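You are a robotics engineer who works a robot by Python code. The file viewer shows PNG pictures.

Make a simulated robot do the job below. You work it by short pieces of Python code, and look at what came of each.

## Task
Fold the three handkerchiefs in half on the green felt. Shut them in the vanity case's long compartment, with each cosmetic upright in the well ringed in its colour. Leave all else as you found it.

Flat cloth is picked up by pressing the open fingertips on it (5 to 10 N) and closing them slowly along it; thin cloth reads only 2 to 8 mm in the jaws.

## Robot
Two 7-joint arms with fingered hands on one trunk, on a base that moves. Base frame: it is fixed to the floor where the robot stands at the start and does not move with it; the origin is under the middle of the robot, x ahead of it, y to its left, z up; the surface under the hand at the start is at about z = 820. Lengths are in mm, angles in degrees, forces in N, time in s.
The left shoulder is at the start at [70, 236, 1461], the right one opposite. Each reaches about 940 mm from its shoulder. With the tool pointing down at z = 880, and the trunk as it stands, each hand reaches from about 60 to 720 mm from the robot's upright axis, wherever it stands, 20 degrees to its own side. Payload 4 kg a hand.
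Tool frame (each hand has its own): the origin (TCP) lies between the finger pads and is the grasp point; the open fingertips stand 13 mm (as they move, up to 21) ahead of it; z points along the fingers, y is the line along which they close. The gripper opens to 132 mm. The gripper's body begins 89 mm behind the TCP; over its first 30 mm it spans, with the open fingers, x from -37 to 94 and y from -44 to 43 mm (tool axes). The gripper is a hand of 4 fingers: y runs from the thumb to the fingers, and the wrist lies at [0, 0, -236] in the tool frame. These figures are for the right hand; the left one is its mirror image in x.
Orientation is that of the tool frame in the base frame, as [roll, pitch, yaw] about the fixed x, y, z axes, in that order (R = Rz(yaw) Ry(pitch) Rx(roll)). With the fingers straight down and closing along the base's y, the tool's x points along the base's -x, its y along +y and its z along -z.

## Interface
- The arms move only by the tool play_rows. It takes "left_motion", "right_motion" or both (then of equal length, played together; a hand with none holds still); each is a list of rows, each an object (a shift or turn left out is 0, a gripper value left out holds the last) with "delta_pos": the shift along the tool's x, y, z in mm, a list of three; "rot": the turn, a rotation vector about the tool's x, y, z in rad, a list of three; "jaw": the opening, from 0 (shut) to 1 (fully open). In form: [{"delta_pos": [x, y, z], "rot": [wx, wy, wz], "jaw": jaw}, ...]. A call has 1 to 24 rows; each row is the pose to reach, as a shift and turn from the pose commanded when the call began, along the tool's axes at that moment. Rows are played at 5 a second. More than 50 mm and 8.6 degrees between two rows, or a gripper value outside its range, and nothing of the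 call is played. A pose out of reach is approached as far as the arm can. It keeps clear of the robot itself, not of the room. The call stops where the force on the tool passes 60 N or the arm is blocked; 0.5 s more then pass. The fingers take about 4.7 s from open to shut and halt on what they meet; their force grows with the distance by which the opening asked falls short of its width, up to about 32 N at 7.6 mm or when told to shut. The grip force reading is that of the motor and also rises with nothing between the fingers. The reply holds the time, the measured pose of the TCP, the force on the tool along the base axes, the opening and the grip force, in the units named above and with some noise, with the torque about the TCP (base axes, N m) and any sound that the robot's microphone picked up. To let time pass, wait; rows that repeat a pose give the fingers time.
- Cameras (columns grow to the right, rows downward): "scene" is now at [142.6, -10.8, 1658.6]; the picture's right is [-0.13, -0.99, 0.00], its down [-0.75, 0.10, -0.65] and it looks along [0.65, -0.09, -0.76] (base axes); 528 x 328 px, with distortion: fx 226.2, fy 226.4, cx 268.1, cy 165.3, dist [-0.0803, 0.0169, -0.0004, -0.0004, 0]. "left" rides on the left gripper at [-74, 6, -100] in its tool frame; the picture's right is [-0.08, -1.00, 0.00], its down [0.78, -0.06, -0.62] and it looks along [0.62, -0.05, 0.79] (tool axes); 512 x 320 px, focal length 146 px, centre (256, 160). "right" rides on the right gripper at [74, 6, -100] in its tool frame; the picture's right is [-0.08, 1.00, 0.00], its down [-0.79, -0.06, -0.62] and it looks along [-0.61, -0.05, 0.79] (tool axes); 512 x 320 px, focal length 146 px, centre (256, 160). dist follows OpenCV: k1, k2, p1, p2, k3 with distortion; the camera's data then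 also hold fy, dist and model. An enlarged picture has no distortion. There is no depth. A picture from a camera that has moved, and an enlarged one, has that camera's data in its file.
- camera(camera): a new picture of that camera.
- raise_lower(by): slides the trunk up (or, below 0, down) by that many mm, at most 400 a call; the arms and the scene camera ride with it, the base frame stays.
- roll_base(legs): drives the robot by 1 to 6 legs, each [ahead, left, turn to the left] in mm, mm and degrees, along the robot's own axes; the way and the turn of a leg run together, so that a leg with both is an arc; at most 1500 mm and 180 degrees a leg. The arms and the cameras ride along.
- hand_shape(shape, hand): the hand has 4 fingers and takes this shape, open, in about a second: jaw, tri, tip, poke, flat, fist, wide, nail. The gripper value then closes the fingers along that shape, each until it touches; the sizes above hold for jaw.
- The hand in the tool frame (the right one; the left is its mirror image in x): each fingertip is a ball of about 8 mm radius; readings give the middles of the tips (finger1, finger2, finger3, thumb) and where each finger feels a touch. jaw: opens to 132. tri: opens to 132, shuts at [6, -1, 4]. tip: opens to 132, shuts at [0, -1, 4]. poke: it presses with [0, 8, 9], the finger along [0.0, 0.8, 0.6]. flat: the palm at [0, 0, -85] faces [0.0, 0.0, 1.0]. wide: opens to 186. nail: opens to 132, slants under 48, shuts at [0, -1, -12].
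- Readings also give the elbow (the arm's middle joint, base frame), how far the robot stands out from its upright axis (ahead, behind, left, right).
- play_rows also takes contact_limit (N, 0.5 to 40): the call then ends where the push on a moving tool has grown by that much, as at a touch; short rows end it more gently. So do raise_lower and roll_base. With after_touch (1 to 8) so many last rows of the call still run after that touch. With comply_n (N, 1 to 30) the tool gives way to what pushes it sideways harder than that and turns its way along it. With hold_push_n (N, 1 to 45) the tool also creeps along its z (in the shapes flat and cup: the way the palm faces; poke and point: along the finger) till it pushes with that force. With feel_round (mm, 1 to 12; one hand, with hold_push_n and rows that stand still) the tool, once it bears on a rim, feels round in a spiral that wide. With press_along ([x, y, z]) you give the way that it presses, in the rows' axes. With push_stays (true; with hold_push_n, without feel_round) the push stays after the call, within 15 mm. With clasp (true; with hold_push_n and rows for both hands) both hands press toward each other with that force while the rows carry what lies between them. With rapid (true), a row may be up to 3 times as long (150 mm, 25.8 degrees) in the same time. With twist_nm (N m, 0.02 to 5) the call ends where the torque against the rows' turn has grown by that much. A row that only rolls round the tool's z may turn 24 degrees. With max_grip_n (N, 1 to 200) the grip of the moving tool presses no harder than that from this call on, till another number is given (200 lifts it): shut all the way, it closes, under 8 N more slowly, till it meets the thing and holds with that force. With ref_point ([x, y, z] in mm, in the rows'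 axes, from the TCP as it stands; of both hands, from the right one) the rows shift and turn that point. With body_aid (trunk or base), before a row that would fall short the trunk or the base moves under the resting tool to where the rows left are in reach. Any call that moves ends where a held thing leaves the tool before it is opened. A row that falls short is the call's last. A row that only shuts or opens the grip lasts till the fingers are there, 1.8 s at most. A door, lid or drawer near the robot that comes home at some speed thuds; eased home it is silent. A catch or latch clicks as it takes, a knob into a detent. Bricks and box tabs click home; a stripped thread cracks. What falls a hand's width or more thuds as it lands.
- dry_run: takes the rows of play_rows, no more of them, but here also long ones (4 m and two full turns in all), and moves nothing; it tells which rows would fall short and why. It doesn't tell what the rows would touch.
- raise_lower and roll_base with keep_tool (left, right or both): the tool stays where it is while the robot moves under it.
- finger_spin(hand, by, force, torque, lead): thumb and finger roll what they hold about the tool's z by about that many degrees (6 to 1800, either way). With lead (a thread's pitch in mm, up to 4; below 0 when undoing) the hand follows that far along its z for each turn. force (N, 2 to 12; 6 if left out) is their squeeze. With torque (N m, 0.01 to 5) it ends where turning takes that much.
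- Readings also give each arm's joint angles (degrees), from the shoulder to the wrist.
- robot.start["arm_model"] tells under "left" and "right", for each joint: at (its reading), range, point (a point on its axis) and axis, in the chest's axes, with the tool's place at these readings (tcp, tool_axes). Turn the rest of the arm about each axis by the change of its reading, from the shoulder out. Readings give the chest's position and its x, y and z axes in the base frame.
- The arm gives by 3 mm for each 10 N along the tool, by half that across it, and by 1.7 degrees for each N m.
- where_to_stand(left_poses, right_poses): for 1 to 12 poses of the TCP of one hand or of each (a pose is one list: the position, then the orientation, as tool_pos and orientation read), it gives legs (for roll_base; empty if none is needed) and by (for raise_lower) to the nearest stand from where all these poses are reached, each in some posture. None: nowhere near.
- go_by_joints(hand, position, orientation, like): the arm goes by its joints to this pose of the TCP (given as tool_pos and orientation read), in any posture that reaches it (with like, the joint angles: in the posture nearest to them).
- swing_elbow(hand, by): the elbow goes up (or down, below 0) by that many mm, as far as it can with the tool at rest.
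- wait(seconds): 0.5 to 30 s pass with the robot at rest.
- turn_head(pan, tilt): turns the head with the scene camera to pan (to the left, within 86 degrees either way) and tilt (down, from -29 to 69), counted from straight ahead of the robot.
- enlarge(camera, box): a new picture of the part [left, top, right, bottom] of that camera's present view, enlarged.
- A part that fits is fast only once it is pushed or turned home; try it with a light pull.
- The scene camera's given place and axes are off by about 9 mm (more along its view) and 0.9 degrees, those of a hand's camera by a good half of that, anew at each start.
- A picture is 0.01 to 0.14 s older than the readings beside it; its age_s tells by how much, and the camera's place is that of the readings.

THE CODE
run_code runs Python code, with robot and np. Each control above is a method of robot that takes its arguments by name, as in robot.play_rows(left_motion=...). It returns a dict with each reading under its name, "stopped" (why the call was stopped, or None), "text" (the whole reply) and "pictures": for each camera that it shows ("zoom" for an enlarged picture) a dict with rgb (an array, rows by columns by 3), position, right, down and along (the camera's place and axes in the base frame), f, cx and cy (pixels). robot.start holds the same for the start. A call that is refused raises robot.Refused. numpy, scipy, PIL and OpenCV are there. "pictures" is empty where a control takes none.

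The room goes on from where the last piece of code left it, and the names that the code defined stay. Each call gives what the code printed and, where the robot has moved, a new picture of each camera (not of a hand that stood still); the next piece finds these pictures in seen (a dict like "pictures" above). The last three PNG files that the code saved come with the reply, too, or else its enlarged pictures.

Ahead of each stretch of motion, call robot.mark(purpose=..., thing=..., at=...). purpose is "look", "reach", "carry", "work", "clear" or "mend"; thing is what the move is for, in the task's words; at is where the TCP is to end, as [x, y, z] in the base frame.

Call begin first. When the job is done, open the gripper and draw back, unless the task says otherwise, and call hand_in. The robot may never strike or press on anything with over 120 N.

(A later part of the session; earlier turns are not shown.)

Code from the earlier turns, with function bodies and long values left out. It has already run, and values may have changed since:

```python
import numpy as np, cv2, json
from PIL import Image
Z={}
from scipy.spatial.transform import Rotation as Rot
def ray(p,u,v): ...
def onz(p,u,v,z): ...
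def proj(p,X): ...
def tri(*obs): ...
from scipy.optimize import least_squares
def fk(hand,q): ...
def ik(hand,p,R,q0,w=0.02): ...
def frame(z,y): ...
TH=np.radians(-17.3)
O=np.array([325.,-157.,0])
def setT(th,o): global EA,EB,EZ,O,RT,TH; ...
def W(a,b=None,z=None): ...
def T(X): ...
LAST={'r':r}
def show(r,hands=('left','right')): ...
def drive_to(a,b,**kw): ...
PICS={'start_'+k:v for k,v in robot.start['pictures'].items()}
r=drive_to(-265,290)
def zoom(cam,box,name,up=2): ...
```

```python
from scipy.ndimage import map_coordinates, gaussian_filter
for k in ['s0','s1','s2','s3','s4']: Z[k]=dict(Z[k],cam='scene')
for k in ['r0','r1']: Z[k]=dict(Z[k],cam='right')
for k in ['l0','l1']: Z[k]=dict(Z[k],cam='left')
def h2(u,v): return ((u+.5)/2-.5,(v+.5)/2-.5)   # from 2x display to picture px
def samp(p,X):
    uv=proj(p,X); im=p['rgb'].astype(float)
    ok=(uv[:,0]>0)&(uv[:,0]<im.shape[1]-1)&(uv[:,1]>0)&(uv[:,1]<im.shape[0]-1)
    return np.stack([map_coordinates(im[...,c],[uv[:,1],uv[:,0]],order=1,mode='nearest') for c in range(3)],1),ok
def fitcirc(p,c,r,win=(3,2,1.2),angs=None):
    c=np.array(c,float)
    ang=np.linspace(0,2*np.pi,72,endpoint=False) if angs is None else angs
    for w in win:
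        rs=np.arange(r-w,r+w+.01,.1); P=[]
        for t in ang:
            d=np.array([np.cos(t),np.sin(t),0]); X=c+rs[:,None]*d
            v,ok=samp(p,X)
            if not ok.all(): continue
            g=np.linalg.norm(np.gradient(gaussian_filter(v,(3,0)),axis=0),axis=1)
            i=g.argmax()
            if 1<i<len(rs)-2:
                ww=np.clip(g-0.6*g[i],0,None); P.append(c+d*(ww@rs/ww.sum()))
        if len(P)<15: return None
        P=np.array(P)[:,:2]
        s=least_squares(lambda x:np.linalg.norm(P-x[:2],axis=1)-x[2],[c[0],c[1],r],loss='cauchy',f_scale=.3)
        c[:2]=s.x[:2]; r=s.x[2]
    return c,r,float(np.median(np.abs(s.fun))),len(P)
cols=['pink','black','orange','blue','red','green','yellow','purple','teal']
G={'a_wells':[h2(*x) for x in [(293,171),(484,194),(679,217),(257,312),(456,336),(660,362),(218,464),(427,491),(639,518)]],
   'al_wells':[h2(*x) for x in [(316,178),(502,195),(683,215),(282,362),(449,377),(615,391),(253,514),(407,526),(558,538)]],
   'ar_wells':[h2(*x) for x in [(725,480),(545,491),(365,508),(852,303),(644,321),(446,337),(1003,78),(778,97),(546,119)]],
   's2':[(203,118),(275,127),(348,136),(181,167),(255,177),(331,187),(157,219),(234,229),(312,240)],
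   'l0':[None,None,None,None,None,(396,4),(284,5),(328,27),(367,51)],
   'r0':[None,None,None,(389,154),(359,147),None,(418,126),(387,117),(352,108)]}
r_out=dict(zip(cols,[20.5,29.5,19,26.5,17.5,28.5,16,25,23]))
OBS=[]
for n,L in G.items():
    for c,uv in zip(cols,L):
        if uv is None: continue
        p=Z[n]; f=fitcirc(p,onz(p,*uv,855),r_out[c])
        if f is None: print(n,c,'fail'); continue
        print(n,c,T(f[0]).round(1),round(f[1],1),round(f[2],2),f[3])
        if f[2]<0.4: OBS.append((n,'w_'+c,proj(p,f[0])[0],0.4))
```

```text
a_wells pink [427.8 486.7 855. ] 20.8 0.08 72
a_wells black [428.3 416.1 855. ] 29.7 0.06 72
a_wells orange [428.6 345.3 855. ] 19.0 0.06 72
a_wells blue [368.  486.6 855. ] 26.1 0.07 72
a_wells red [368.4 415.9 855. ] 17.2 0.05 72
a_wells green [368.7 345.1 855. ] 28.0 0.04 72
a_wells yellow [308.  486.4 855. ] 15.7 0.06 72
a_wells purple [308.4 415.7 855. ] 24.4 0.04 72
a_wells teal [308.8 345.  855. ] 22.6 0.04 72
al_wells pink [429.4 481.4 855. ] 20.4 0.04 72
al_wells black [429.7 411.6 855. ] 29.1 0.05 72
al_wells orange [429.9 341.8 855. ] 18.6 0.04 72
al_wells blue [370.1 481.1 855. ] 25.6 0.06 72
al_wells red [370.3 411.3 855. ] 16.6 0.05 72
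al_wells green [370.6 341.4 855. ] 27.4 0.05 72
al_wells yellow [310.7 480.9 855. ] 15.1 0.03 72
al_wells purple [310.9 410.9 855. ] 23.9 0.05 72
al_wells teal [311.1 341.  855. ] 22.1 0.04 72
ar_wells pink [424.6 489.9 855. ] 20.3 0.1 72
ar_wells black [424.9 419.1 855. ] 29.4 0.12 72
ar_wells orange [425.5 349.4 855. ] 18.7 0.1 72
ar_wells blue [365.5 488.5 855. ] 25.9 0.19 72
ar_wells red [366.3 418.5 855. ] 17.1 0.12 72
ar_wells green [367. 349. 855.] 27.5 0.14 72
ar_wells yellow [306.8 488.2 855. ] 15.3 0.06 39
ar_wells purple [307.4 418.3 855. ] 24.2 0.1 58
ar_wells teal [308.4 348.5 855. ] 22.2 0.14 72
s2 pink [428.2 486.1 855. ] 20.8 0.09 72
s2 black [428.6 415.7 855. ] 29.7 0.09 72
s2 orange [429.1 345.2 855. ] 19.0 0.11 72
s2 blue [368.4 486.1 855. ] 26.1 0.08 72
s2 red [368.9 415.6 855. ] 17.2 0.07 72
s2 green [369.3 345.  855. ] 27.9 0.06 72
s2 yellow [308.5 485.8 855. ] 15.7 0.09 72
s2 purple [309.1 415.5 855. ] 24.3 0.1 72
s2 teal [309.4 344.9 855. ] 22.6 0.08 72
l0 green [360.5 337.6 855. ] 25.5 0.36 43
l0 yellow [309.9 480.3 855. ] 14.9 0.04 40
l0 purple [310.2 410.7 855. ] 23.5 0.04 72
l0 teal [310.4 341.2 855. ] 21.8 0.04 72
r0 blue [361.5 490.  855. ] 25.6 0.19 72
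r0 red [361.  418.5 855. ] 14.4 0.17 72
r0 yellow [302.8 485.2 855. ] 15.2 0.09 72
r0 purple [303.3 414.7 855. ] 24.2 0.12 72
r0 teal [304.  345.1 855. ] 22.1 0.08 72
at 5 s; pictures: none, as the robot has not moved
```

```python
OBS=[o for o in OBS if not (o[0],o[1]) in [('l0','w_green'),('r0','w_red')]]
def add(n,d,sig=1.0,two=False):
    for k,uv in d.items(): OBS.append((n,k,np.array(h2(*uv) if two else uv,float),sig))
add('a_cloth',dict(pBL=(184,167),pBR=(405,197),pFR=(313,464),pFL=(47,417),wBL=(438,200),wBR=(673,234),wFR=(640,520),wFL=(353,468),bBL=(709,238),bBR=(961,271),bFR=(996,579),bFL=(684,525),tFL=(23,434),tFR=(1022,604)),0.7,True)
add('s0',dict(pBL=(146,143),pBR=(229,156),pFR=(183,247),pFL=(81,228),wBL=(242,157),wBR=(332,171),wFR=(303,268),wFL=(196,249),bBL=(345,173),bBR=(441,182),bFR=(433,291),bFL=(318,269),tFL=(74,235)),1.2)
add('s4',dict(tFR=(433,158),bFR=(416,142),bFL=(197,102),wFR=(165,98)),1.2)
add('l0',dict(pFL=(36,122),pFR=(171,170),pBR=(205,15),wBL=(228,26),wBR=(359,97),wFR=(288,212),wFL=(186,175),bBL=(376,104),bBR=(472,157),bFL=(301,215),tFL=(31,126)),1.2)
add('al_cos',dict(pBL=(316,560),pBR=(746,595),wBL=(803,596)),1,True)
add('a_cos',dict(pBL=(98,576),tBL=(353,27),c_purple=(361,121),c_orange=(601,91),c_blue=(831,146),c_teal=(669,243),c_black=(775,410),c_green=(455,391),c_pink=(229,253),c_yellow=(167,357),c_red=(338,483)),1,True)
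add('al_cos',dict(c_purple=(226,138),c_orange=(459,56),c_blue=(725,90),c_teal=(611,281),c_black=(750,461),c_green=(496,458),c_pink=(230,351),c_yellow=(262,471),c_red=(466,579)),1,True)
add('s1',dict(tBL=(222,42),c_purple=(210,70),c_blue=(407,85),c_teal=(332,122),c_black=(365,186),c_green=(236,176),c_pink=(147,120),c_yellow=(116,158),c_red=(178,206)),1.2)
add('r1',dict(c_blue=(246,217),c_teal=(362,183),c_black=(386,106),c_purple=(449,241),c_orange=(343,247)),1.5)
CAL={c:np.zeros(6) for c in ('scene','left','right')}
def cal(p,cam=None,x=None,sh=None):
    x=CAL[cam or p['cam']] if x is None else x
    M=np.stack([p['right'],p['down'],p['along']],1); U,_,Vt=np.linalg.svd(M); M=U@Vt
    q=dict(p); q['position']=np.array(p['position'])+M@x[:3]+(0 if sh is None else sh)
    M=M@Rot.from_rotvec(np.radians(x[3:])).as_matrix(); q['right'],q['down'],q['along']=M.T
    return q
def BA(OBS,zfix=None,shsig=1.0,verbose=True):
    names=sorted({o[1] for o in OBS}); cams=['scene','left','right']
    key=lambda n:tuple(np.round(Z[n]['position'],0))
    views=sorted({key(o[0]) for o in OBS})
    X0={}
    for k in names:
        ob=[(Z[o[0]],*o[2]) for o in OBS if o[1]==k]
        X0[k]=tri(*ob)[0] if len({tuple(np.round(o[0]['position'])) for o in ob})>1 else onz(*ob[0],825)
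    pics=sorted({o[0] for o in OBS})
    grp={n:[o for o in OBS if o[0]==n] for n in pics}
    def f(x):
        C=x[:18].reshape(3,6); S=x[18:18+3*len(views)].reshape(-1,3); X=x[18+3*len(views):].reshape(-1,3); out=[]
        for n,L in grp.items():
            q=cal(Z[n],x=C[cams.index(Z[n]['cam'])],sh=S[views.index(key(n))])
            uv=proj(q,X[[names.index(o[1]) for o in L]])
            out.append(((uv-np.array([o[2] for o in L]))/np.array([o[3] for o in L])[:,None]).ravel())
        out+= [C[0]/[5,5,9,.6,.6,.6],C[1]/[3,3,5,.35,.35,.35],C[2]/[3,3,5,.35,.35,.35],S.ravel()/shsig]
        zc=np.array([X[i,2] for i,k in enumerate(names) if k[0] in 'pwb' and k[1] in 'BF']); out.append((zc-(zc.mean() if zfix is None else zfix))/1.0)
        zw=np.array([X[i,2] for i,k in enumerate(names) if k.startswith('w_')]); out.append((zw-zw.mean())/.2)
        return np.concatenate(out)
    s=least_squares(f,np.r_[np.zeros(18+3*len(views)),np.ravel([X0[k] for k in names])],loss='soft_l1',f_scale=2)
    for i,c in enumerate(cams): CAL[c]=s.x[6*i:6*i+6]
    P=dict(zip(names,s.x[18+3*len(views):].reshape(-1,3)))
    if verbose:
        print('rms',np.sqrt(np.mean(s.fun**2))); print({k:v.round(2) for k,v in CAL.items()}); print(dict(zip(views,s.x[18:18+3*len(views)].reshape(-1,3).round(1))))
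    return P
P=BA(OBS)
for k,v in P.items(): print(k,T(v).round(1))
```

```text
rms 0.5450353402532374
{'scene': array([ 5.82,  3.28,  9.28,  0.03, -0.33,  0.09]), 'left': array([-4.66, -0.28,  1.31,  0.26, -0.02, -0.08]), 'right': array([-5.04,  2.9 , -1.14, -0.06, -0.6 ,  0.03])}
{(np.float64(143.0), np.float64(-11.0), np.float64(1659.0)): array([-0.1,  0.1,  0.2]), (np.float64(307.0), np.float64(175.0), np.float64(1660.0)): array([ 0.1, -0.4, -0.3]), (np.float64(578.0), np.float64(-236.0), np.float64(1194.0)): array([0.5, 0.2, 0.2]), (np.float64(649.0), np.float64(-191.0), np.float64(1194.0)): array([-0.6, -0.6,  0. ]), (np.float64(690.0), np.float64(270.0), np.float64(1288.0)): array([0.4, 0.1, 0.1]), (np.float64(904.0), np.float64(261.0), np.float64(1287.0)): array([-0.3,  0.4, -0.2])}
bBL [264.9 267.6 824.9]
bBR [266.8  18.4 825.4]
bFL [ 15.4 269.1 825. ]
bFR [ 15.2  20.4 824.9]
c_black [342.5 586.8 871.8]
c_blue [472.3 603.3 867.3]
c_green [334.9 710.5 869.1]
c_orange [471.6 697.8 887.4]
c_pink [372.3 813.3 886.5]
c_purple [442.5 789.5 887. ]
c_red [281.1 727.9 887.9]
c_teal [408.9 649.6 875.4]
c_yellow [324.3 815.7 885.7]
pBL [262.2 836.5 825. ]
pBR [261.8 587.  825.4]
pFL [ 12.3 838.9 825.4]
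pFR [ 12.2 588.1 825.1]
tBL [538.4 854.7 825.6]
tFL [ -2.8 853.3 821. ]
tFR [  3.6  -0.3 815.6]
wBL [263.7 552.2 825.2]
wBR [263.3 303.9 825. ]
wFL [ 14.1 553.9 825.2]
wFR [ 13.2 305.3 825.2]
w_black [430.4 415.7 849.4]
w_blue [370.3 485.9 849.5]
w_green [370.9 345.  849.5]
w_orange [430.6 345.3 849.4]
w_pink [430.  486.3 849.5]
w_purple [310.8 415.2 849.6]
w_red [370.6 415.4 849.4]
w_teal [311.2 344.8 849.5]
w_yellow [310.6 485.6 849.4]
at 5 s; pictures: none, as the robot has not moved
```

```python
setT(np.radians(-17.07),W(0,0,0))
for k in ['bBL','bBR','bFL','bFR','wBL','wBR','wFL','wFR','pBL','pBR','pFL','pFR','w_pink','w_teal','w_yellow','w_orange']: print(k,T(P[k]).round(1),end='; ')
print()
from scipy.spatial.transform import Slerp, RotationSpline
from scipy.interpolate import PchipInterpolator, CubicSpline
def pose(h,r=None):
    r=r or LAST['r']
    return np.array(r[h+'_tool_pos'],float),Rot.from_euler('xyz',r[h+'_orientation'],degrees=True).as_matrix()
def ori(ydeg,tilt=0,lean=0):
    """tool down, tool y at ydeg from +a (ccw); tilt: fingers point ahead(+a); lean: fingers point to +b"""
    y=[np.cos(np.radians(ydeg)),np.sin(np.radians(ydeg)),0]
    return RT@Rot.from_euler('x',lean,degrees=True).as_matrix()@Rot.from_euler('y',-tilt,degrees=True).as_matrix()@frame([0,0,-1],y)
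def rpy(R): return Rot.from_matrix(R).as_euler('xyz',degrees=True).tolist()
def rows_of(h,ps,Rs,js,base=None):
    p0,R0=base or pose(h); out=[]
    for p,R,j in zip(ps,Rs,js):
        d={'delta_pos':(R0.T@(p-p0)).round(2).tolist(),'rot':Rot.from_matrix(R0.T@R).as_rotvec().round(5).tolist()}
        if j is not None: d['jaw']=float(np.clip(j,0,1))
        out.append(d)
    return out
def plan(spec,v=36,w=7.5,n=None,ease=True,base=None):
    """spec: hand -> list of (posT, R or None, width mm or None); smooth path through them"""
    D={}
    for h,L in spec.items():
        p0,R0=(base or {}).get(h) or pose(h); ps=[p0];Rs=[R0];js=[LAST['r'][h+'_width']]; anyj=False
        for q in L:
            ps.append(W(q[0])); Rs.append(q[1] if len(q)>1 and q[1] is not None else Rs[-1])
            j=q[2] if len(q)>2 else None; anyj|=j is not None; js.append(js[-1] if j is None else j)
        D[h]=(np.array(ps),Rs,np.array(js,float),anyj)
    m=len(next(iter(D.values()))[0])
    seg=[max(max(np.linalg.norm(d[0][i+1]-d[0][i])/v,np.degrees(Rot.from_matrix(d[1][i].T@d[1][i+1]).magnitude())/w,abs(d[2][i+1]-d[2][i])/8,.2) for d in D.values()) for i in range(m-1)]
    s=np.r_[0,np.cumsum(seg)]
    N=n or int(np.ceil(s[-1]*1.05+(1.5 if ease else 0)))
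    while True:
        t=np.arange(1,N+1)/N
        if ease:
            vel=np.minimum(1,np.minimum(np.arange(1,N+1),np.arange(N,0,-1))/2.2); t=np.cumsum(vel)/vel.sum()
        t=np.clip(t*s[-1],0,s[-1]); out={}; ok=True
        for h,(ps,Rs,js,anyj) in D.items():
            pp=PchipInterpolator(s,ps@RT)(t)@RT.T; RR=Slerp(s,Rot.from_matrix(Rs))(t); jj=np.interp(t,s,js)/132
            allp=np.vstack([ps[0],pp]); allR=Rot.concatenate([Rot.from_matrix(Rs[0]),RR])
            if np.linalg.norm(np.diff(allp,axis=0),axis=1).max()>48 or np.degrees((allR[:-1].inv()*allR[1:]).magnitude()).max()>8.3: ok=False
            out[h+'_motion']=rows_of(h,pp,RR.as_matrix(),jj if anyj else [None]*N,(base or {}).get(h))
        if ok: return out
        N+=1
def go(spec,v=36,w=7.5,n=None,ease=True,base=None,**kw):
    m=plan(spec,v,w,n,ease,base); r=robot.play_rows(**m,**kw); show(r,list(spec)); return r
def dry(spec,**kw):
    m=plan(spec,**kw); print(len(next(iter(m.values()))),'rows'); print(robot.dry_run(**m)['text'])
def chest(r=None):
    r=r or LAST['r']; return np.array(r['chest position']),np.array(r['chest axes']).T
def ikw(h,pT,R,q0,w=0.02):
    c,C=chest(); return ik(h,C.T@(W(pT)-c),C.T@R,np.array(q0,float),w)
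def fkw(h,q):
    c,C=chest(); p,R,pts=fk(h,q); return T(c+C@p),RT.T@C@R,T(c+np.array(pts)@C.T)
print(fkw('left',LAST['r']['left_joint angles'])[0],T(pose('left')[0]))
ql,e=ikw('left',[140,224,930],ori(180),[0,10,-25,90,0,-90,-150]); print(ql.round(),e)
qr,e=ikw('right',[140,64,930],ori(180),[0,10,-25,90,0,-90,-150]); print(qr.round(),e)
q0=np.array(LAST['r']['left_joint angles'])
for t in np.linspace(0,1,9):
    p,R,pts=fkw('left',q0+(ql-q0)*t); print(p.round(),R[:,2].round(2),pts[3].round())
dry({'left':[([140,224,930],ori(180),60)],'right':[([140,64,930],ori(180),60)]})
```

```text
bBL [266.  266.5 824.9]; bBR [266.9  17.3 825.4]; bFL [ 16.5 269.  825. ]; bFR [ 15.3  20.4 824.9]; wBL [265.9 551.1 825.2]; wBR [264.6 302.8 825. ]; wFL [ 16.3 553.9 825.2]; wFR [ 14.4 305.3 825.2]; pBL [265.6 835.5 825. ]; pBR [264.2 586.  825.4]; pFL [ 15.6 838.8 825.4]; pFR [ 14.5 588.1 825.1]; w_pink [432.  484.5 849.5]; w_teal [312.6 343.5 849.5]; w_yellow [312.5 484.4 849.4]; w_orange [432.  343.6 849.4]; 
[ 352.321  563.711 1190.163] [ 357.034  564.47  1187.3  ]
[   8.   -7.  -44.   91.    3. -102. -138.] 0.0036146727789521556
[  -9.   -5.    6.  113.  -15. -104. -172.] 0.015092877103624608
[ 352.  564. 1190.] [ 0. -0. -1.] [ 102.  693. 1570.]
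[ 378.  451. 1117.] [ 0.15 -0.09 -0.98] [ 131.  664. 1507.]
[ 377.  325. 1068.] [ 0.28 -0.26 -0.92] [ 144.  635. 1438.]
[ 359.  212. 1051.] [ 0.4  -0.42 -0.82] [ 139.  606. 1365.]
[ 341.  138. 1055.] [ 0.51 -0.48 -0.71] [ 115.  577. 1295.]
[ 326.  113. 1055.] [ 0.6  -0.42 -0.68] [  75.  549. 1232.]
[ 301.  133. 1031.] [ 0.59 -0.27 -0.77] [  20.  522. 1181.]
[244. 177. 982.] [ 0.39 -0.1  -0.92] [ -46.  496. 1144.]
[140. 224. 930.] [-0. -0. -1.] [-119.  470. 1124.]
16 rows
right hand would fall short: row 3, 4, 5 (row 3: joint 6 at its end (1 is at the shoulder); short by 9.0 mm and 3.0 degrees; another posture of the arm reaches the last pose; with body_aid the robot looks for a place from which the rows are in reach)
left fingertips at the last pose, as now bent (base frame): [[459.0, 59.0, 925.0], [452.0, 37.0, 925.0], [445.0, 15.0, 925.0], [596.0, -7.0, 927.0]]
right fingertips at the last pose, as now bent (base frame): [[398.0, -137.0, 926.0], [405.0, -116.0, 926.0], [411.0, -94.0, 926.0], [547.0, -159.0, 927.0]]
at 5 s; pictures: scene
```

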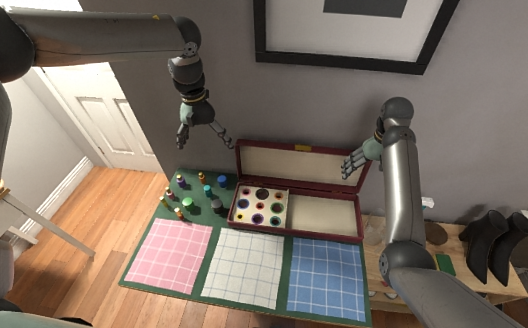

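```python
def track(h,L,q=None,n=12):
    q=np.array(LAST['r'][h+'_joint angles']) if q is None else q
    p0,R0,_=fkw(h,q); R0=RT@R0
    for p1,R1 in L:
        for t in np.linspace(0,1,n)[1:]:
            R=Slerp([0,1],Rot.from_matrix([R0,R1]))(t).as_matrix()
            q,e=ikw(h,p0+(np.array(p1)-p0)*t,R,q,w=.3)
        print(h,p1,q.round(),round(e,1),'elbow',fkw(h,q)[2][3].round()); p0,R0=np.array(p1,float),R1
    return q
q=track('left',[([140,224,930],ori(180)),([140,224,840],ori(180)),([260,224,980],ori(180)),([130,224,850],ori(180,40))])
q=track('left',[([140,224,840],ori(180)),([260,224,980],ori(180)),([130,224,850],ori(180,40))],q=ql)
q=track('right',[([140,64,930],ori(180)),([140,64,840],ori(180)),([260,64,980],ori(180)),([130,64,850],ori(180,40))])
dry({'left':[([240,380,1070],ori(135,10),90),([140,224,930],ori(180),60)],'right':[([260,62,1010],ori(135,14),90),([140,64,930],ori(180),60)]})
```

```text
left [140, 224, 930] [  74.   -3. -111.   83.  -68.  -14.   -3.] 0.3 elbow [ 139.  485. 1352.]
left [140, 224, 840] [  65.   -7. -118.   68.  -58.  -14.  -12.] 0.1 elbow [ 114.  463. 1302.]
left [260, 224, 980] [  81.   -7. -110.   63.  -69.    0.  -19.] 0.1 elbow [ 146.  462. 1394.]
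left [130, 224, 850] [  58.  -15. -132.   79.  -64.  -64.   16.] 0.3 elbow [  79.  421. 1268.]
left [140, 224, 840] [   8.   -7.  -43.   77.    2.  -87. -139.] 0.1 elbow [-120.  468. 1125.]
left [260, 224, 980] [  23.  -15.  -32.   75.   -0. -103. -145.] 0.1 elbow [ -33.  427. 1167.]
left [130, 224, 850] [  35.    6. -114.   84.   39.  -78. -104.] 0.7 elbow [  -2.  542. 1166.]
right [140, 64, 930] [  -8.   -8.   11.  112.  -28. -104. -165.] 0.3 elbow [-206.  108. 1115.]
right [140, 64, 840] [  -9.   -1.    6.   98.  -26.  -89. -159.] 0.1 elbow [-212.   63. 1113.]
right [260, 64, 980] [  13.   -6.   10.   97.  -25. -110. -165.] 0.1 elbow [ -82.   96. 1130.]
right [130, 64, 850] [ -33.   16.  -14.  109.   10.  -36. -166.] 0.4 elbow [-343.  -29. 1162.]
16 rows
every row is in reach
left fingertips at the last pose, as now bent (base frame): [[459.0, 59.0, 925.0], [452.0, 37.0, 925.0], [445.0, 15.0, 925.0], [596.0, -7.0, 927.0]]
right fingertips at the last pose, as now bent (base frame): [[398.0, -137.0, 926.0], [405.0, -116.0, 926.0], [411.0, -94.0, 926.0], [547.0, -159.0, 927.0]]
at 5 s; pictures: scene
```

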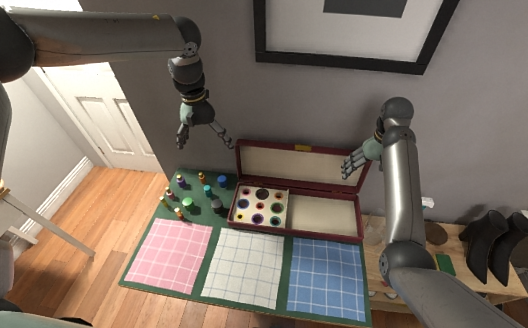

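```python
for tgt,R in [([150,430,1020],ori(170,15)),([130,380,1000],ori(180,10))]:
    ql,e=ikw('left',tgt,R,[0,15,-20,100,0,-95,-145],w=.1); print(ql.round(),e)
    for t in np.linspace(0,1,9):
        p,R_,pts=fkw('left',q0+(ql-q0)*t); print(p.round(),R_[:,2].round(2),R_[:,1].round(2),pts[3].round())
```

```text
[  -8.    9.  -22.  128.   -4. -103. -163.] 0.13182743900772495
[ 352.  564. 1190.] [ 0. -0. -1.] [ 0.  1. -0.] [ 102.  693. 1570.]
[ 346.  435. 1106.] [ 0.1  -0.13 -0.99] [ 0.28  0.95 -0.1 ] [ 128.  675. 1497.]
[ 315.  300. 1067.] [ 0.19 -0.35 -0.92] [ 0.43  0.87 -0.24] [ 135.  657. 1417.]
[ 282.  191. 1077.] [ 0.3  -0.55 -0.78] [ 0.44  0.8  -0.4 ] [ 120.  641. 1338.]
[ 269.  137. 1115.] [ 0.44 -0.64 -0.63] [ 0.32  0.77 -0.56] [  84.  626. 1264.]
[ 278.  150. 1142.] [ 0.59 -0.57 -0.56] [ 0.06  0.73 -0.68] [  30.  612. 1200.]
[ 282.  221. 1131.] [ 0.67 -0.38 -0.64] [-0.31  0.63 -0.71] [ -40.  600. 1151.]
[ 246.  325. 1080.] [ 0.56 -0.16 -0.81] [-0.69  0.45 -0.57] [-122.  588. 1122.]
[ 150.  430. 1020.] [ 0.26  0.   -0.97] [-0.95  0.17 -0.25] [-211.  577. 1115.]
[  -5.    9.  -31.  123.   -2. -106. -146.] 0.060035291005561583
[ 352.  564. 1190.] [ 0. -0. -1.] [ 0.  1. -0.] [ 102.  693. 1570.]
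[ 351.  444. 1105.] [ 0.11 -0.11 -0.99] [ 0.24  0.97 -0.09] [ 128.  675. 1498.]
[ 325.  316. 1058.] [ 0.21 -0.31 -0.93] [ 0.35  0.91 -0.23] [ 135.  657. 1421.]
[ 292.  208. 1057.] [ 0.32 -0.5  -0.81] [ 0.34  0.86 -0.4 ] [ 122.  640. 1343.]
[ 274.  149. 1083.] [ 0.45 -0.58 -0.68] [ 0.18  0.8  -0.57] [  89.  624. 1270.]
[ 271.  150. 1105.] [ 0.58 -0.52 -0.62] [-0.1   0.72 -0.69] [  38.  609. 1206.]
[ 265.  204. 1094.] [ 0.63 -0.35 -0.7 ] [-0.46  0.56 -0.69] [ -29.  595. 1156.]
[ 224.  290. 1051.] [ 0.5  -0.14 -0.86] [-0.8   0.31 -0.52] [-107.  582. 1124.]
[ 130.  380. 1000.] [ 0.17 -0.   -0.98] [-0.98 -0.   -0.17] [-192.  570. 1113.]
at 5 s; pictures: none, as the robot has not moved
```

```python
robot.mark(purpose='reach',thing='blue handkerchief',at=W(141,63,890).tolist())
r=go({'left':[([240,380,1060],ori(135,10),80),([141,223,890],ori(180),56)],'right':[([260,62,1000],ori(135,14),80),([141,63,890],ori(180),56)]})
print(r['left_fingertips'],r['right_fingertips'],T(r['left_elbow']),T(r['right_elbow']))
```

```text
t 9.5 stopped None base [163.6, 201.1, -17.0] chest z 1463.0
  left T [139.9 221.7 890.8] rpy [-179.8, 0.1, -107.1] F [ 0.1  0.  -0.1] w 56.1 g 0.0 q [  68.   -4. -112.   77.  -65.  -17.   -8.]
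  right T [139.6  61.5 891.5] rpy [179.9, 0.2, -107.1] F [-0.5  0.5 -0.2] w 56.1 g 0.0 q [  -8.   -8.   14.  106.  -41.  -99. -155.]
   > left joints allow a turn about the tool's z of: [190.0, -190.0]
   > right joints allow a turn about the tool's z of: [360.0, -20.0]
[[-23.3, 36.2, 5.1], [0.2, 36.0, 5.0], [23.2, 36.3, 5.0], [-0.4, -38.9, 3.0]] [[23.0, 36.4, 5.0], [-0.3, 36.8, 5.2], [-22.8, 35.7, 4.4], [-0.2, -37.5, 3.6]] [ 125.582  476.766 1326.2  ] [-205.066  102.312 1116.9  ]
at 9 s; pictures: scene, right, left
```

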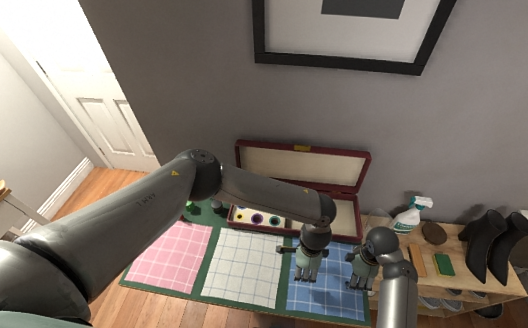

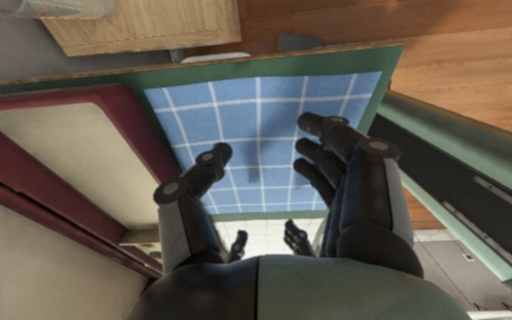

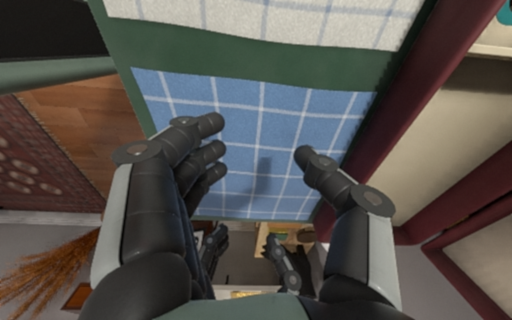

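```python
def topview(p,name,a=(0,280),b=(0,290),z=825,s=2.5,cam=None,grid=20,marks=(),save=True):
    q=cal(p,cam); A=np.arange(a[1],a[0],-1/s); B=np.arange(b[1],b[0],-1/s)
    BB,AA=np.meshgrid(B,A); X=W(np.stack([AA.ravel(),BB.ravel(),np.full(AA.size,z)],1))
    uv=proj(q,X).astype(np.float32); front=((X-q['position'])@q['along'])>1; uv[~front]=-10
    im=cv2.remap(p['rgb'],uv[:,0].reshape(AA.shape),uv[:,1].reshape(AA.shape),cv2.INTER_CUBIC)
    im=np.ascontiguousarray(im); raw=im.copy()
    if grid:
        for v in range(int(np.ceil(a[0]/grid))*grid,int(a[1])+1,grid):
            y=int((a[1]-v)*s); cv2.line(im,(0,y),(8,y),(255,255,0),1); cv2.putText(im,str(v),(10,y+4),0,.35,(255,255,0),1)
            for u in range(int(np.ceil(b[0]/grid))*grid,int(b[1])+1,grid): cv2.circle(im,(int((b[1]-u)*s),y),1,(255,255,0),-1)
        for u in range(int(np.ceil(b[0]/grid))*grid,int(b[1])+1,grid):
            x=int((b[1]-u)*s); cv2.putText(im,str(u),(x-10,12),0,.35,(255,255,0),1)
    for m in marks: cv2.drawMarker(im,(int((b[1]-m[1])*s),int((a[1]-m[0])*s)),(255,0,0),cv2.MARKER_CROSS,12,1)
    if save: Image.fromarray(im).save(name+'.png')
    return im
zr=zoom('right',[130,50,400,225],'b_r'); zl=zoom('left',[115,55,395,230],'b_l')
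def overlay(p,name,pts,up=2,cam=None):
    q=cal(p,cam); im=cv2.resize(p['rgb'],None,fx=up,fy=up,interpolation=cv2.INTER_CUBIC)
    for X in pts:
        u,v=(proj(q,X)[0]+.5)*up-.5; cv2.drawMarker(im,(int(round(u)),int(round(v))),(255,0,0),cv2.MARKER_CROSS,10,1)
    Image.fromarray(im).save(name+'.png')
def tips(h,r=None):
    r=r or LAST['r']; p,R=pose(h,r); return p+np.array(r[h+'_fingertips'])@R.T
cs=[P[k] for k in ['bBL','bBR','bFL','bFR']]
overlay(zr,'b_r',cs+list(tips('right'))+[W(141,63,825)]); overlay(zl,'b_l',cs+list(tips('left'))+[W(141,223,825)])
```

```text
at 9 s; pictures: b_r.png, b_l.png
```

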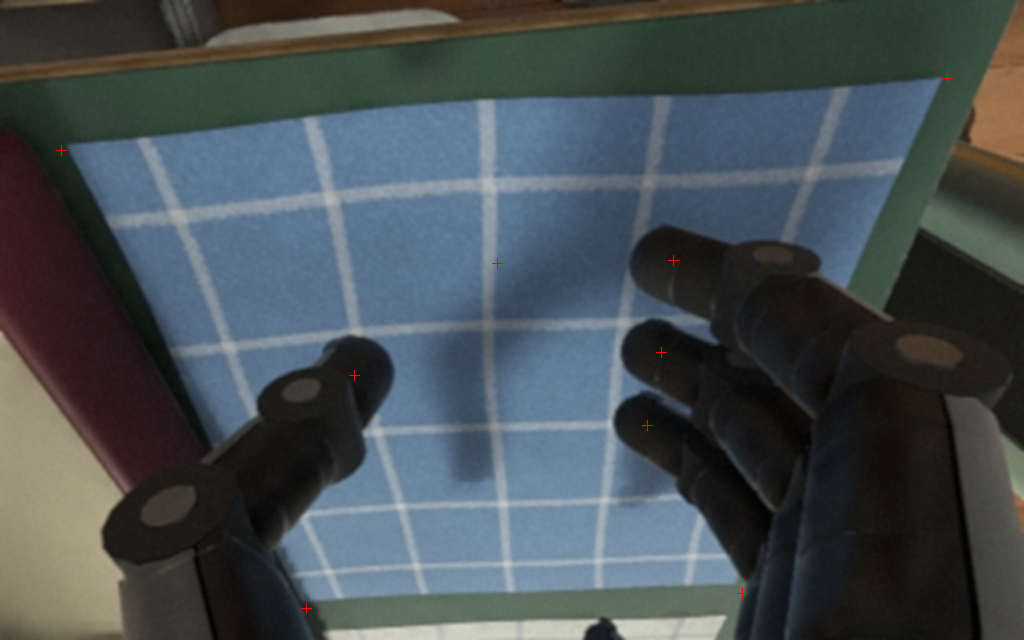

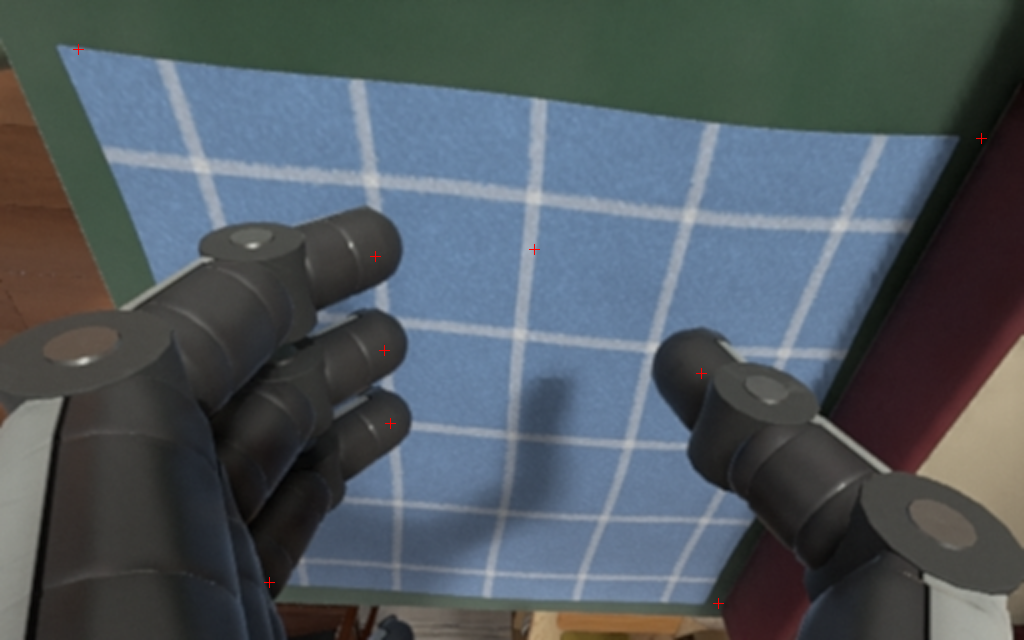

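```python
def at(p,u,v,z,two=True,cam=None):
    if two: u,v=h2(u,v)
    return T(onz(cal(p,cam),u,v,z))
a1,a2=at(zr,68,143,825),at(zr,941,78,825); print(a1.round(1),a2.round(1),(a1+a2)/2,at(zr,488,250,825))
b1,b2=at(zl,57,44,825),at(zl,959,137,825); print(b1.round(1),b2.round(1),(b1+b2)/2,at(zl,527,250,825))
print(T(tips('left')).round(1),T(tips('right')).round(1))
```

```text
[263.8  15.6 825. ] [ 17.1  20.1 825. ] [140.426  17.864 825.   ] [143.527  58.354 825.   ]
[ 11.4 269.8 825. ] [259.6 266.2 825. ] [135.484 267.987 825.   ] [138.606 222.482 825.   ]
[[103.7 245.1 885.6]
 [103.9 221.6 885.7]
 [103.6 198.6 885.6]
 [178.8 222.1 887.9]] [[103.2  38.5 886.5]
 [102.8  61.8 886.4]
 [103.9  84.3 887.2]
 [177.1  61.7 887.8]]
at 9 s; pictures: none, as the robot has not moved
```

```python
robot.mark(purpose='reach',thing='blue handkerchief',at=W(140.5,63,838).tolist())
r=go({'left':[([136.5,223,843],ori(180))],'right':[([141,63,843],ori(180))]},v=20)
still=lambda n,**k:[dict(k) for _ in range(n)]
r=robot.play_rows(left_motion=still(6),right_motion=still(6),hold_push_n=7); show(r)
print(r['left_fingertips'],r['right_fingertips'],r['left_moment'],r['right_moment'])
```

```text
t 11.3 stopped None base [163.6, 201.2, -17.0] chest z 1461.1
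  left T [136.4 222.1 843.5] rpy [-179.8, 0.1, -107.1] F [ 0.3 -0.   0.2] w 56.1 g 0.2 q [  65.   -7. -117.   70.  -59.  -16.  -12.]
  right T [140.3  63.9 842.9] rpy [-179.7, -0.2, -107.0] F [ 0.1 -0.1  0.6] w 56.1 g 0.0 q [  -8.   -0.    7.   98.  -39.  -89. -148.]
   > left joints allow a turn about the tool's z of: [180.0, -310.0]
   > right joints allow a turn about the tool's z of: [360.0, -60.0]
t 13.0 stopped None base [163.6, 201.1, -17.0] chest z 1461.2
  left T [136.7 222.8 834.7] rpy [179.4, 0.0, -107.1] F [-0.1  0.5  7.9] w 56.1 g 0.0 q [  64.   -7. -117.   67.  -58.  -15.  -14.]
  right T [141.2  64.3 838.4] rpy [-179.9, -0.1, -107.0] F [-0.1 -0.6  8. ] w 55.7 g 0.1 q [  -8.    0.    7.   97.  -39.  -89. -148.]
   > left joints allow a turn about the tool's z of: [180.0, -310.0]
   > right joints allow a turn about the tool's z of: [360.0, -70.0]
[[-23.3, 36.2, 5.1], [0.2, 36.0, 5.0], [23.2, 36.3, 5.0], [-0.4, -38.9, 3.0]] [[23.0, 36.4, 5.0], [-0.3, 36.8, 5.2], [-22.8, 35.7, 4.4], [0.2, -37.3, 3.6]] [0.11, 0.22, -0.02] [0.03, 0.08, 0.02]
at 13 s; pictures: scene, right, left
```

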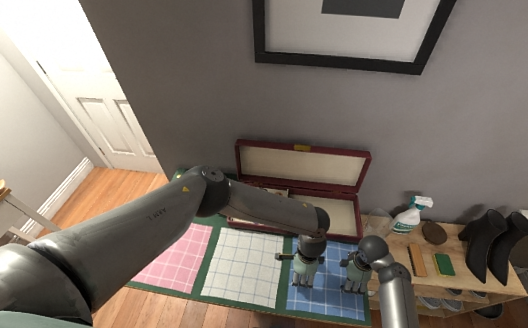

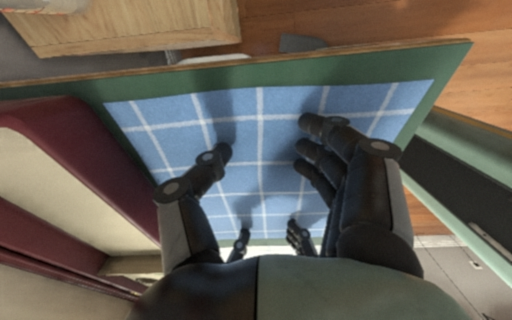

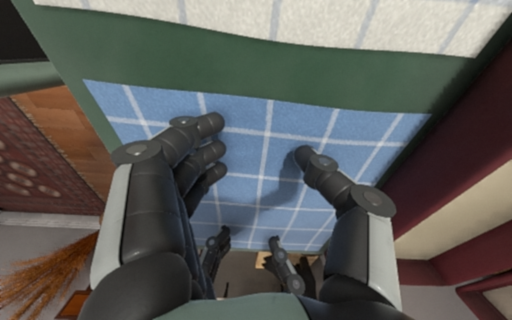

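```python
robot.mark(purpose='work',thing='blue handkerchief',at=W(141,64,838).tolist())
r=robot.play_rows(left_motion=still(3,rot=[-.019,0,0]),right_motion=still(3,rot=[-.006,0,0]),hold_push_n=8); show(r)
def cop(h,r=None):
    r=r or LAST['r']; F=np.array(r[h+'_wrist_force'])@RT; M=np.array(r[h+'_moment'])@RT*1000
    return np.array([-M[1]/F[2],M[0]/F[2]]).round()
print(cop('left'),cop('right'))
if abs(cop('left')[0])<22:
    cl=[{'jaw':float(j)/132} for j in np.linspace(56,0,15)[1:]]+still(3,jaw=0)
    r=robot.play_rows(left_motion=cl,right_motion=cl,hold_push_n=8); show(r)
    print(r['left_fingertips'],r['right_fingertips'])
```

```text
t 14.1 stopped None base [163.6, 201.2, -17.0] chest z 1461.2
  left T [137.1 222.7 835.1] rpy [179.5, 0.0, -107.0] F [-0.3  1.3  8.7] w 55.4 g 0.1 q [  64.   -7. -117.   67.  -58.  -15.  -14.]
  right T [140.9  64.2 838.5] rpy [-180.0, -0.1, -107.0] F [-0.7 -0.5  6.9] w 55.9 g 0.2 q [  -8.   -0.    7.   97.  -39.  -89. -148.]
   > left joints allow a turn about the tool's z of: [180.0, -300.0]
   > right joints allow a turn about the tool's z of: [360.0, -70.0]
[32.  0.] [-5. 12.]
at 14 s; pictures: scene
```

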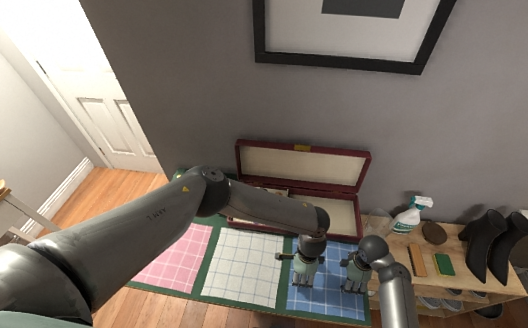

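```python
js=[float(j)/132 for j in np.linspace(56,0,15)]+[0,0,0]
r=robot.play_rows(left_motion=[{'jaw':j,'rot':[.009,0,0]} for j in js],right_motion=[{'jaw':j} for j in js],hold_push_n=8); show(r)
print(r['left_fingertips'],r['right_fingertips'],cop('left'),cop('right'))
```

```text
t 15.6 stopped stopped in row 3 (left hand): the held thing left the tool; the commanded pose is now the measured one base [163.7, 201.1, -17.0] chest z 1461.0
  left T [137.8 223.  834.7] rpy [179.3, 0.0, -107.0] F [1.8 0.1 3.7] w 46.6 g 0.0 q [  64.   -7. -117.   67.  -59.  -15.  -14.]
  right T [141.4  63.8 838.2] rpy [179.6, -0.3, -107.2] F [-0.6  1.   7. ] w 44.0 g 0.1 q [  -7.   -0.    7.   96.  -39.  -89. -148.]
   > left_touch: [-, -, -, [3.3, -36.7, 14.5]]
   > left joints allow a turn about the tool's z of: [180.0, -300.0]
   > right joints allow a turn about the tool's z of: [360.0, -70.0]
   > stopped in row 3 (left hand): the held thing left the tool; the commanded pose is now the measured one
[[-22.6, 33.4, 5.1], [-0.3, 31.9, 5.5], [23.7, 30.8, 5.4], [0.1, -32.0, 3.4]] [[22.8, 31.1, 5.9], [0.0, 31.0, 5.4], [-23.1, 31.7, 5.0], [-0.7, -28.9, 3.6]] [-17.   0.] [  2. -10.]
at 16 s; pictures: scene, right, left
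```

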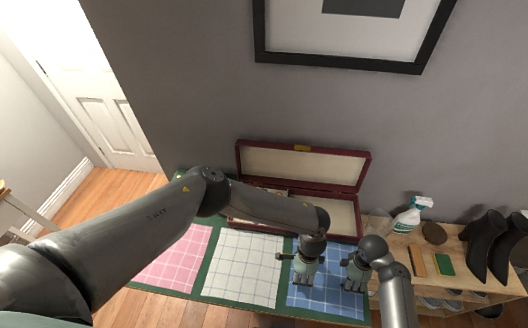

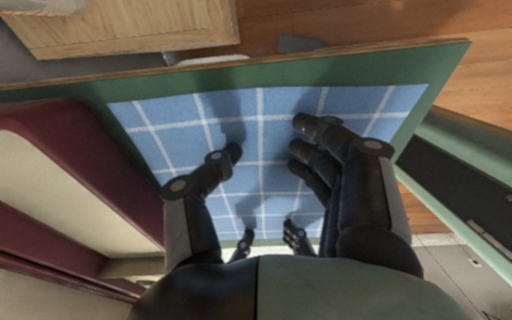

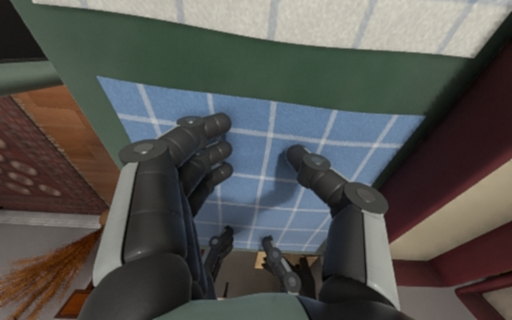

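```python
def pinch(hands=('left','right'),push=8,step=4,tries=5):
    for k in range(tries):
        w0={h:LAST['r'][h+'_width'] for h in hands}; n=int(np.ceil(max(w0.values())/step))
        m={h+'_motion':[{'jaw':max(0.,w0[h]*(1-(i+1)/n))/132} for i in range(n)]+still(3,jaw=0) for h in hands}
        r=robot.play_rows(**m,hold_push_n=push); show(r,hands)
        if not r['stopped']: break
    return r
r=pinch(tries=1)
print(r['left_fingertips'],r['right_fingertips'],cop('left'),cop('right'))
```

```text
t 16.7 stopped stopped in row 1 (left hand): the held thing left the tool; the commanded pose is now the measured one base [163.6, 201.1, -17.0] chest z 1461.0
  left T [136.7 222.8 835. ] rpy [179.2, 0.1, -106.9] F [1.8 0.  3.6] w 40.5 g 0.0 q [  64.   -7. -117.   67.  -59.  -15.  -14.]
  right T [140.5  64.1 838.1] rpy [179.6, -0.2, -107.2] F [0.  0.  4.3] w 38.3 g 0.0 q [  -8.   -0.    7.   97.  -39.  -89. -148.]
   > left_touch: [-, -, -, [2.8, -33.9, 14.0]]
   > left joints allow a turn about the tool's z of: [180.0, -300.0]
   > right joints allow a turn about the tool's z of: [360.0, -70.0]
   > stopped in row 1 (left hand): the held thing left the tool; the commanded pose is now the measured one
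[[-23.5, 29.3, 5.3], [-0.1, 29.7, 6.2], [22.5, 28.9, 4.8], [-0.2, -29.8, 3.8]] [[22.9, 28.0, 5.6], [0.0, 27.7, 4.6], [-22.9, 27.9, 5.1], [0.1, -26.6, 3.0]] [-19.  -6.] [-10.  -6.]
at 17 s; pictures: scene, right, left
```

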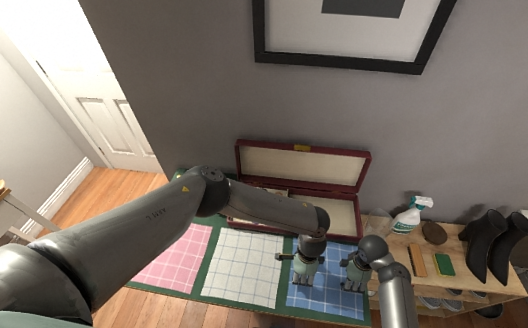

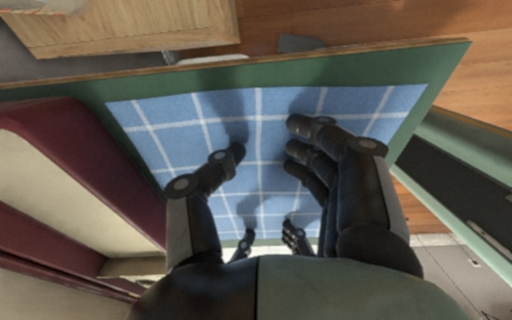

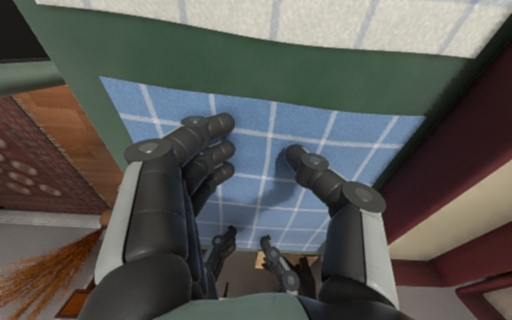

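```python
zr=zoom('right',[90,60,440,260],'b_r'); zl=zoom('left',[85,60,435,260],'b_l')
print(r['text'])
```

```text
time_s: 16.7
left_tool_pos: [521.1, 15.8, 835.0]
left_orientation: [179.2, 0.1, -106.9]
left_wrist_force: [1.7, -0.5, 3.6]
left_moment: [0.0, 0.07, 0.0]
left_width: 40.5
left_grasp_force: 0.0
left_shape: jaw
left_fingertips: [[-23.5, 29.3, 5.3], [-0.1, 29.7, 6.2], [22.5, 28.9, 4.8], [-0.2, -29.8, 3.8]]
left_touch: [-, -, -, [2.8, -33.9, 14.0]]
left_joint angles: [63.8, -7.1, -117.2, 67.3, -58.7, -14.8, -13.5]
left_elbow: [565.0, 253.1, 1298.0]
right_tool_pos: [478.1, -137.0, 838.1]
right_orientation: [179.6, -0.2, -107.2]
right_wrist_force: [0.0, 0.0, 4.3]
right_moment: [-0.01, 0.05, -0.01]
right_width: 38.3
right_grasp_force: 0.0
right_shape: jaw
right_fingertips: [[22.9, 28.0, 5.6], [0.0, 27.7, 4.6], [-22.9, 27.9, 5.1], [0.1, -26.6, 3.0]]
right_joint angles: [-7.5, -0.1, 7.1, 96.7, -39.0, -89.2, -147.9]
right_elbow: [147.1, -41.1, 1113.0]
left joints allow a turn about the tool's z of: [180.0, -300.0]
right joints allow a turn about the tool's z of: [360.0, -70.0]
trunk travel left (down, up): [-941.0, -1.0]
robot x, y, heading: [163.6, 201.1, -17.0]
stands out: [480.0, 290.0, 300.0, 330.0]
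chest position: [167.1, 201.1, 1461.0]
chest axes: [[0.9562, -0.2928, -0.0028], [0.2928, 0.9562, 0.0006], [0.0025, -0.0014, 1.0]]
head pan, tilt: [8.1, 48.0]
stopped in row 1 (left hand): the held thing left the tool; the commanded pose is now the measured one
at 17 s; pictures: b_r.png, b_l.png
```

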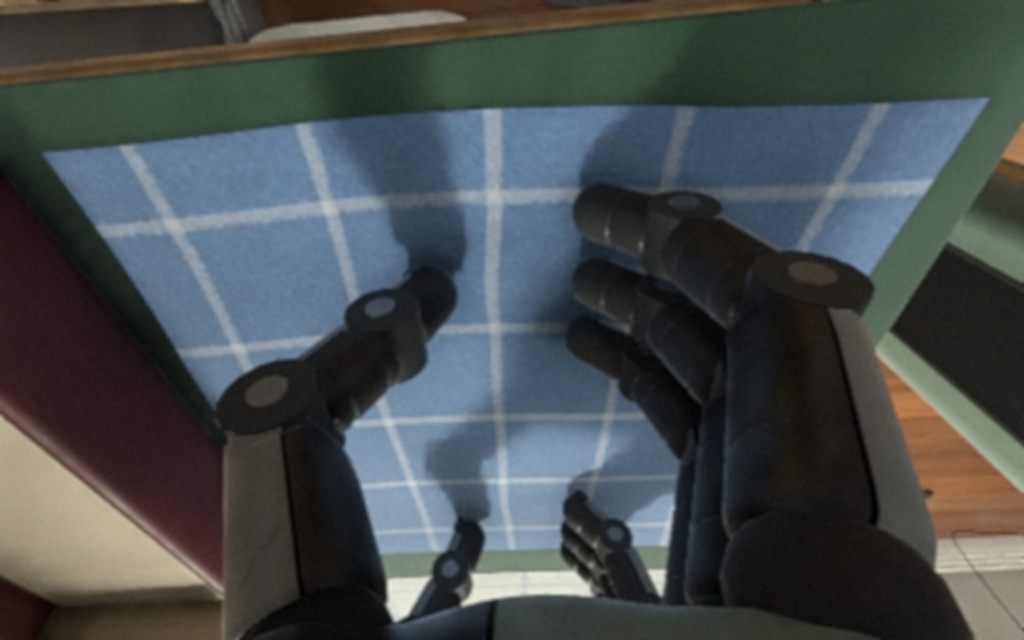

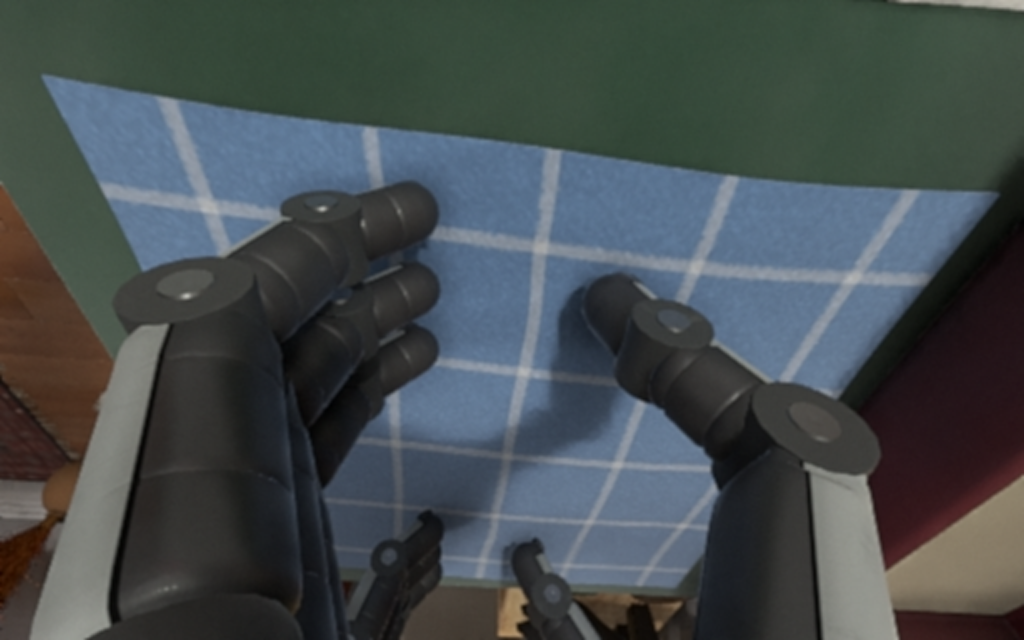

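```python
print('R',[at(zr,u,v,825).round(1) for u,v in [(44,153),(126,146),(303,123),(492,109),(686,107),(883,104),(989,98)]])
print('L',[at(zl,u,v,821.5).round(1) for u,v in [(42,74),(166,97),(370,127),(554,150),(731,176),(911,190),(998,192)]])
print(T(tips('left')).round(1),T(tips('right')).round(1))
```

```text
R [array([260.3,  16.7, 825. ]), array([237.5,  16.8, 825. ]), array([189.3,  15.3, 825. ]), array([141.2,  16.2, 825. ]), array([ 93.2,  19.9, 825. ]), array([ 44.9,  23.4, 825. ]), array([ 19.7,  24.2, 825. ])]
L [array([ 19.9, 271.1, 821.5]), array([ 47.1, 268.5, 821.5]), array([ 95.3, 265.8, 821.5]), array([141.5, 264.2, 821.5]), array([188.7, 261.6, 821.5]), array([237.5, 262.1, 821.5]), array([260.6, 263.5, 821.5])]
[[107.3 246.2 830.2]
 [107.  222.8 829.2]
 [107.8 200.2 830.6]
 [166.5 223.  830.8]] [[112.4  41.2 832.8]
 [112.8  64.1 833.7]
 [112.6  87.  833.1]
 [167.1  63.9 834.9]]
at 17 s; pictures: none, as the robot has not moved
```

```python
def pinch(hands=('left','right'),push=8,step=4,tries=5,pre=3):
    for k in range(tries):
        w0={h:LAST['r'][h+'_width'] for h in hands}; n=int(np.ceil(max(w0.values())/step))
        m={h+'_motion':still(pre)+[{'jaw':max(0.,w0[h]*(1-(i+1)/n))/132} for i in range(n)]+still(3,jaw=0) for h in hands}
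        r=robot.play_rows(**m,hold_push_n=push); show(r,hands)
        if not r['stopped']: break
    return r
r=pinch(tries=1,pre=4)
print(r['left_fingertips'],r['right_fingertips'],cop('left'),cop('right'))
```

```text
t 18.8 stopped stopped in row 5 (right hand): the held thing left the tool; the commanded pose is now the measured one base [163.7, 201.1, -17.0] chest z 1461.1
  left T [134.9 222.9 833.1] rpy [179.2, 0.0, -107.0] F [-0.7  0.2  1.6] w 15.6 g 12.8 q [  64.   -7. -117.   67.  -58.  -15.  -14.]
  right T [140.4  64.  838.3] rpy [179.7, -0.2, -107.2] F [1.6 0.2 6.3] w 33.4 g 0.1 q [  -8.    0.    7.   97.  -39.  -89. -148.]
   > left joints allow a turn about the tool's z of: [180.0, -300.0]
   > right joints allow a turn about the tool's z of: [360.0, -70.0]
   > stopped in row 5 (right hand): the held thing left the tool; the commanded pose is now the measured one
[[-22.8, 11.7, 3.6], [-0.2, 12.7, 2.2], [22.8, 11.9, 3.5], [0.2, -6.6, -0.7]] [[23.1, 23.6, 4.5], [0.5, 24.3, 4.7], [-23.5, 23.3, 4.9], [0.5, -23.5, 3.1]] [-26. -21.] [2. 0.]
at 19 s; pictures: scene, right, left
```

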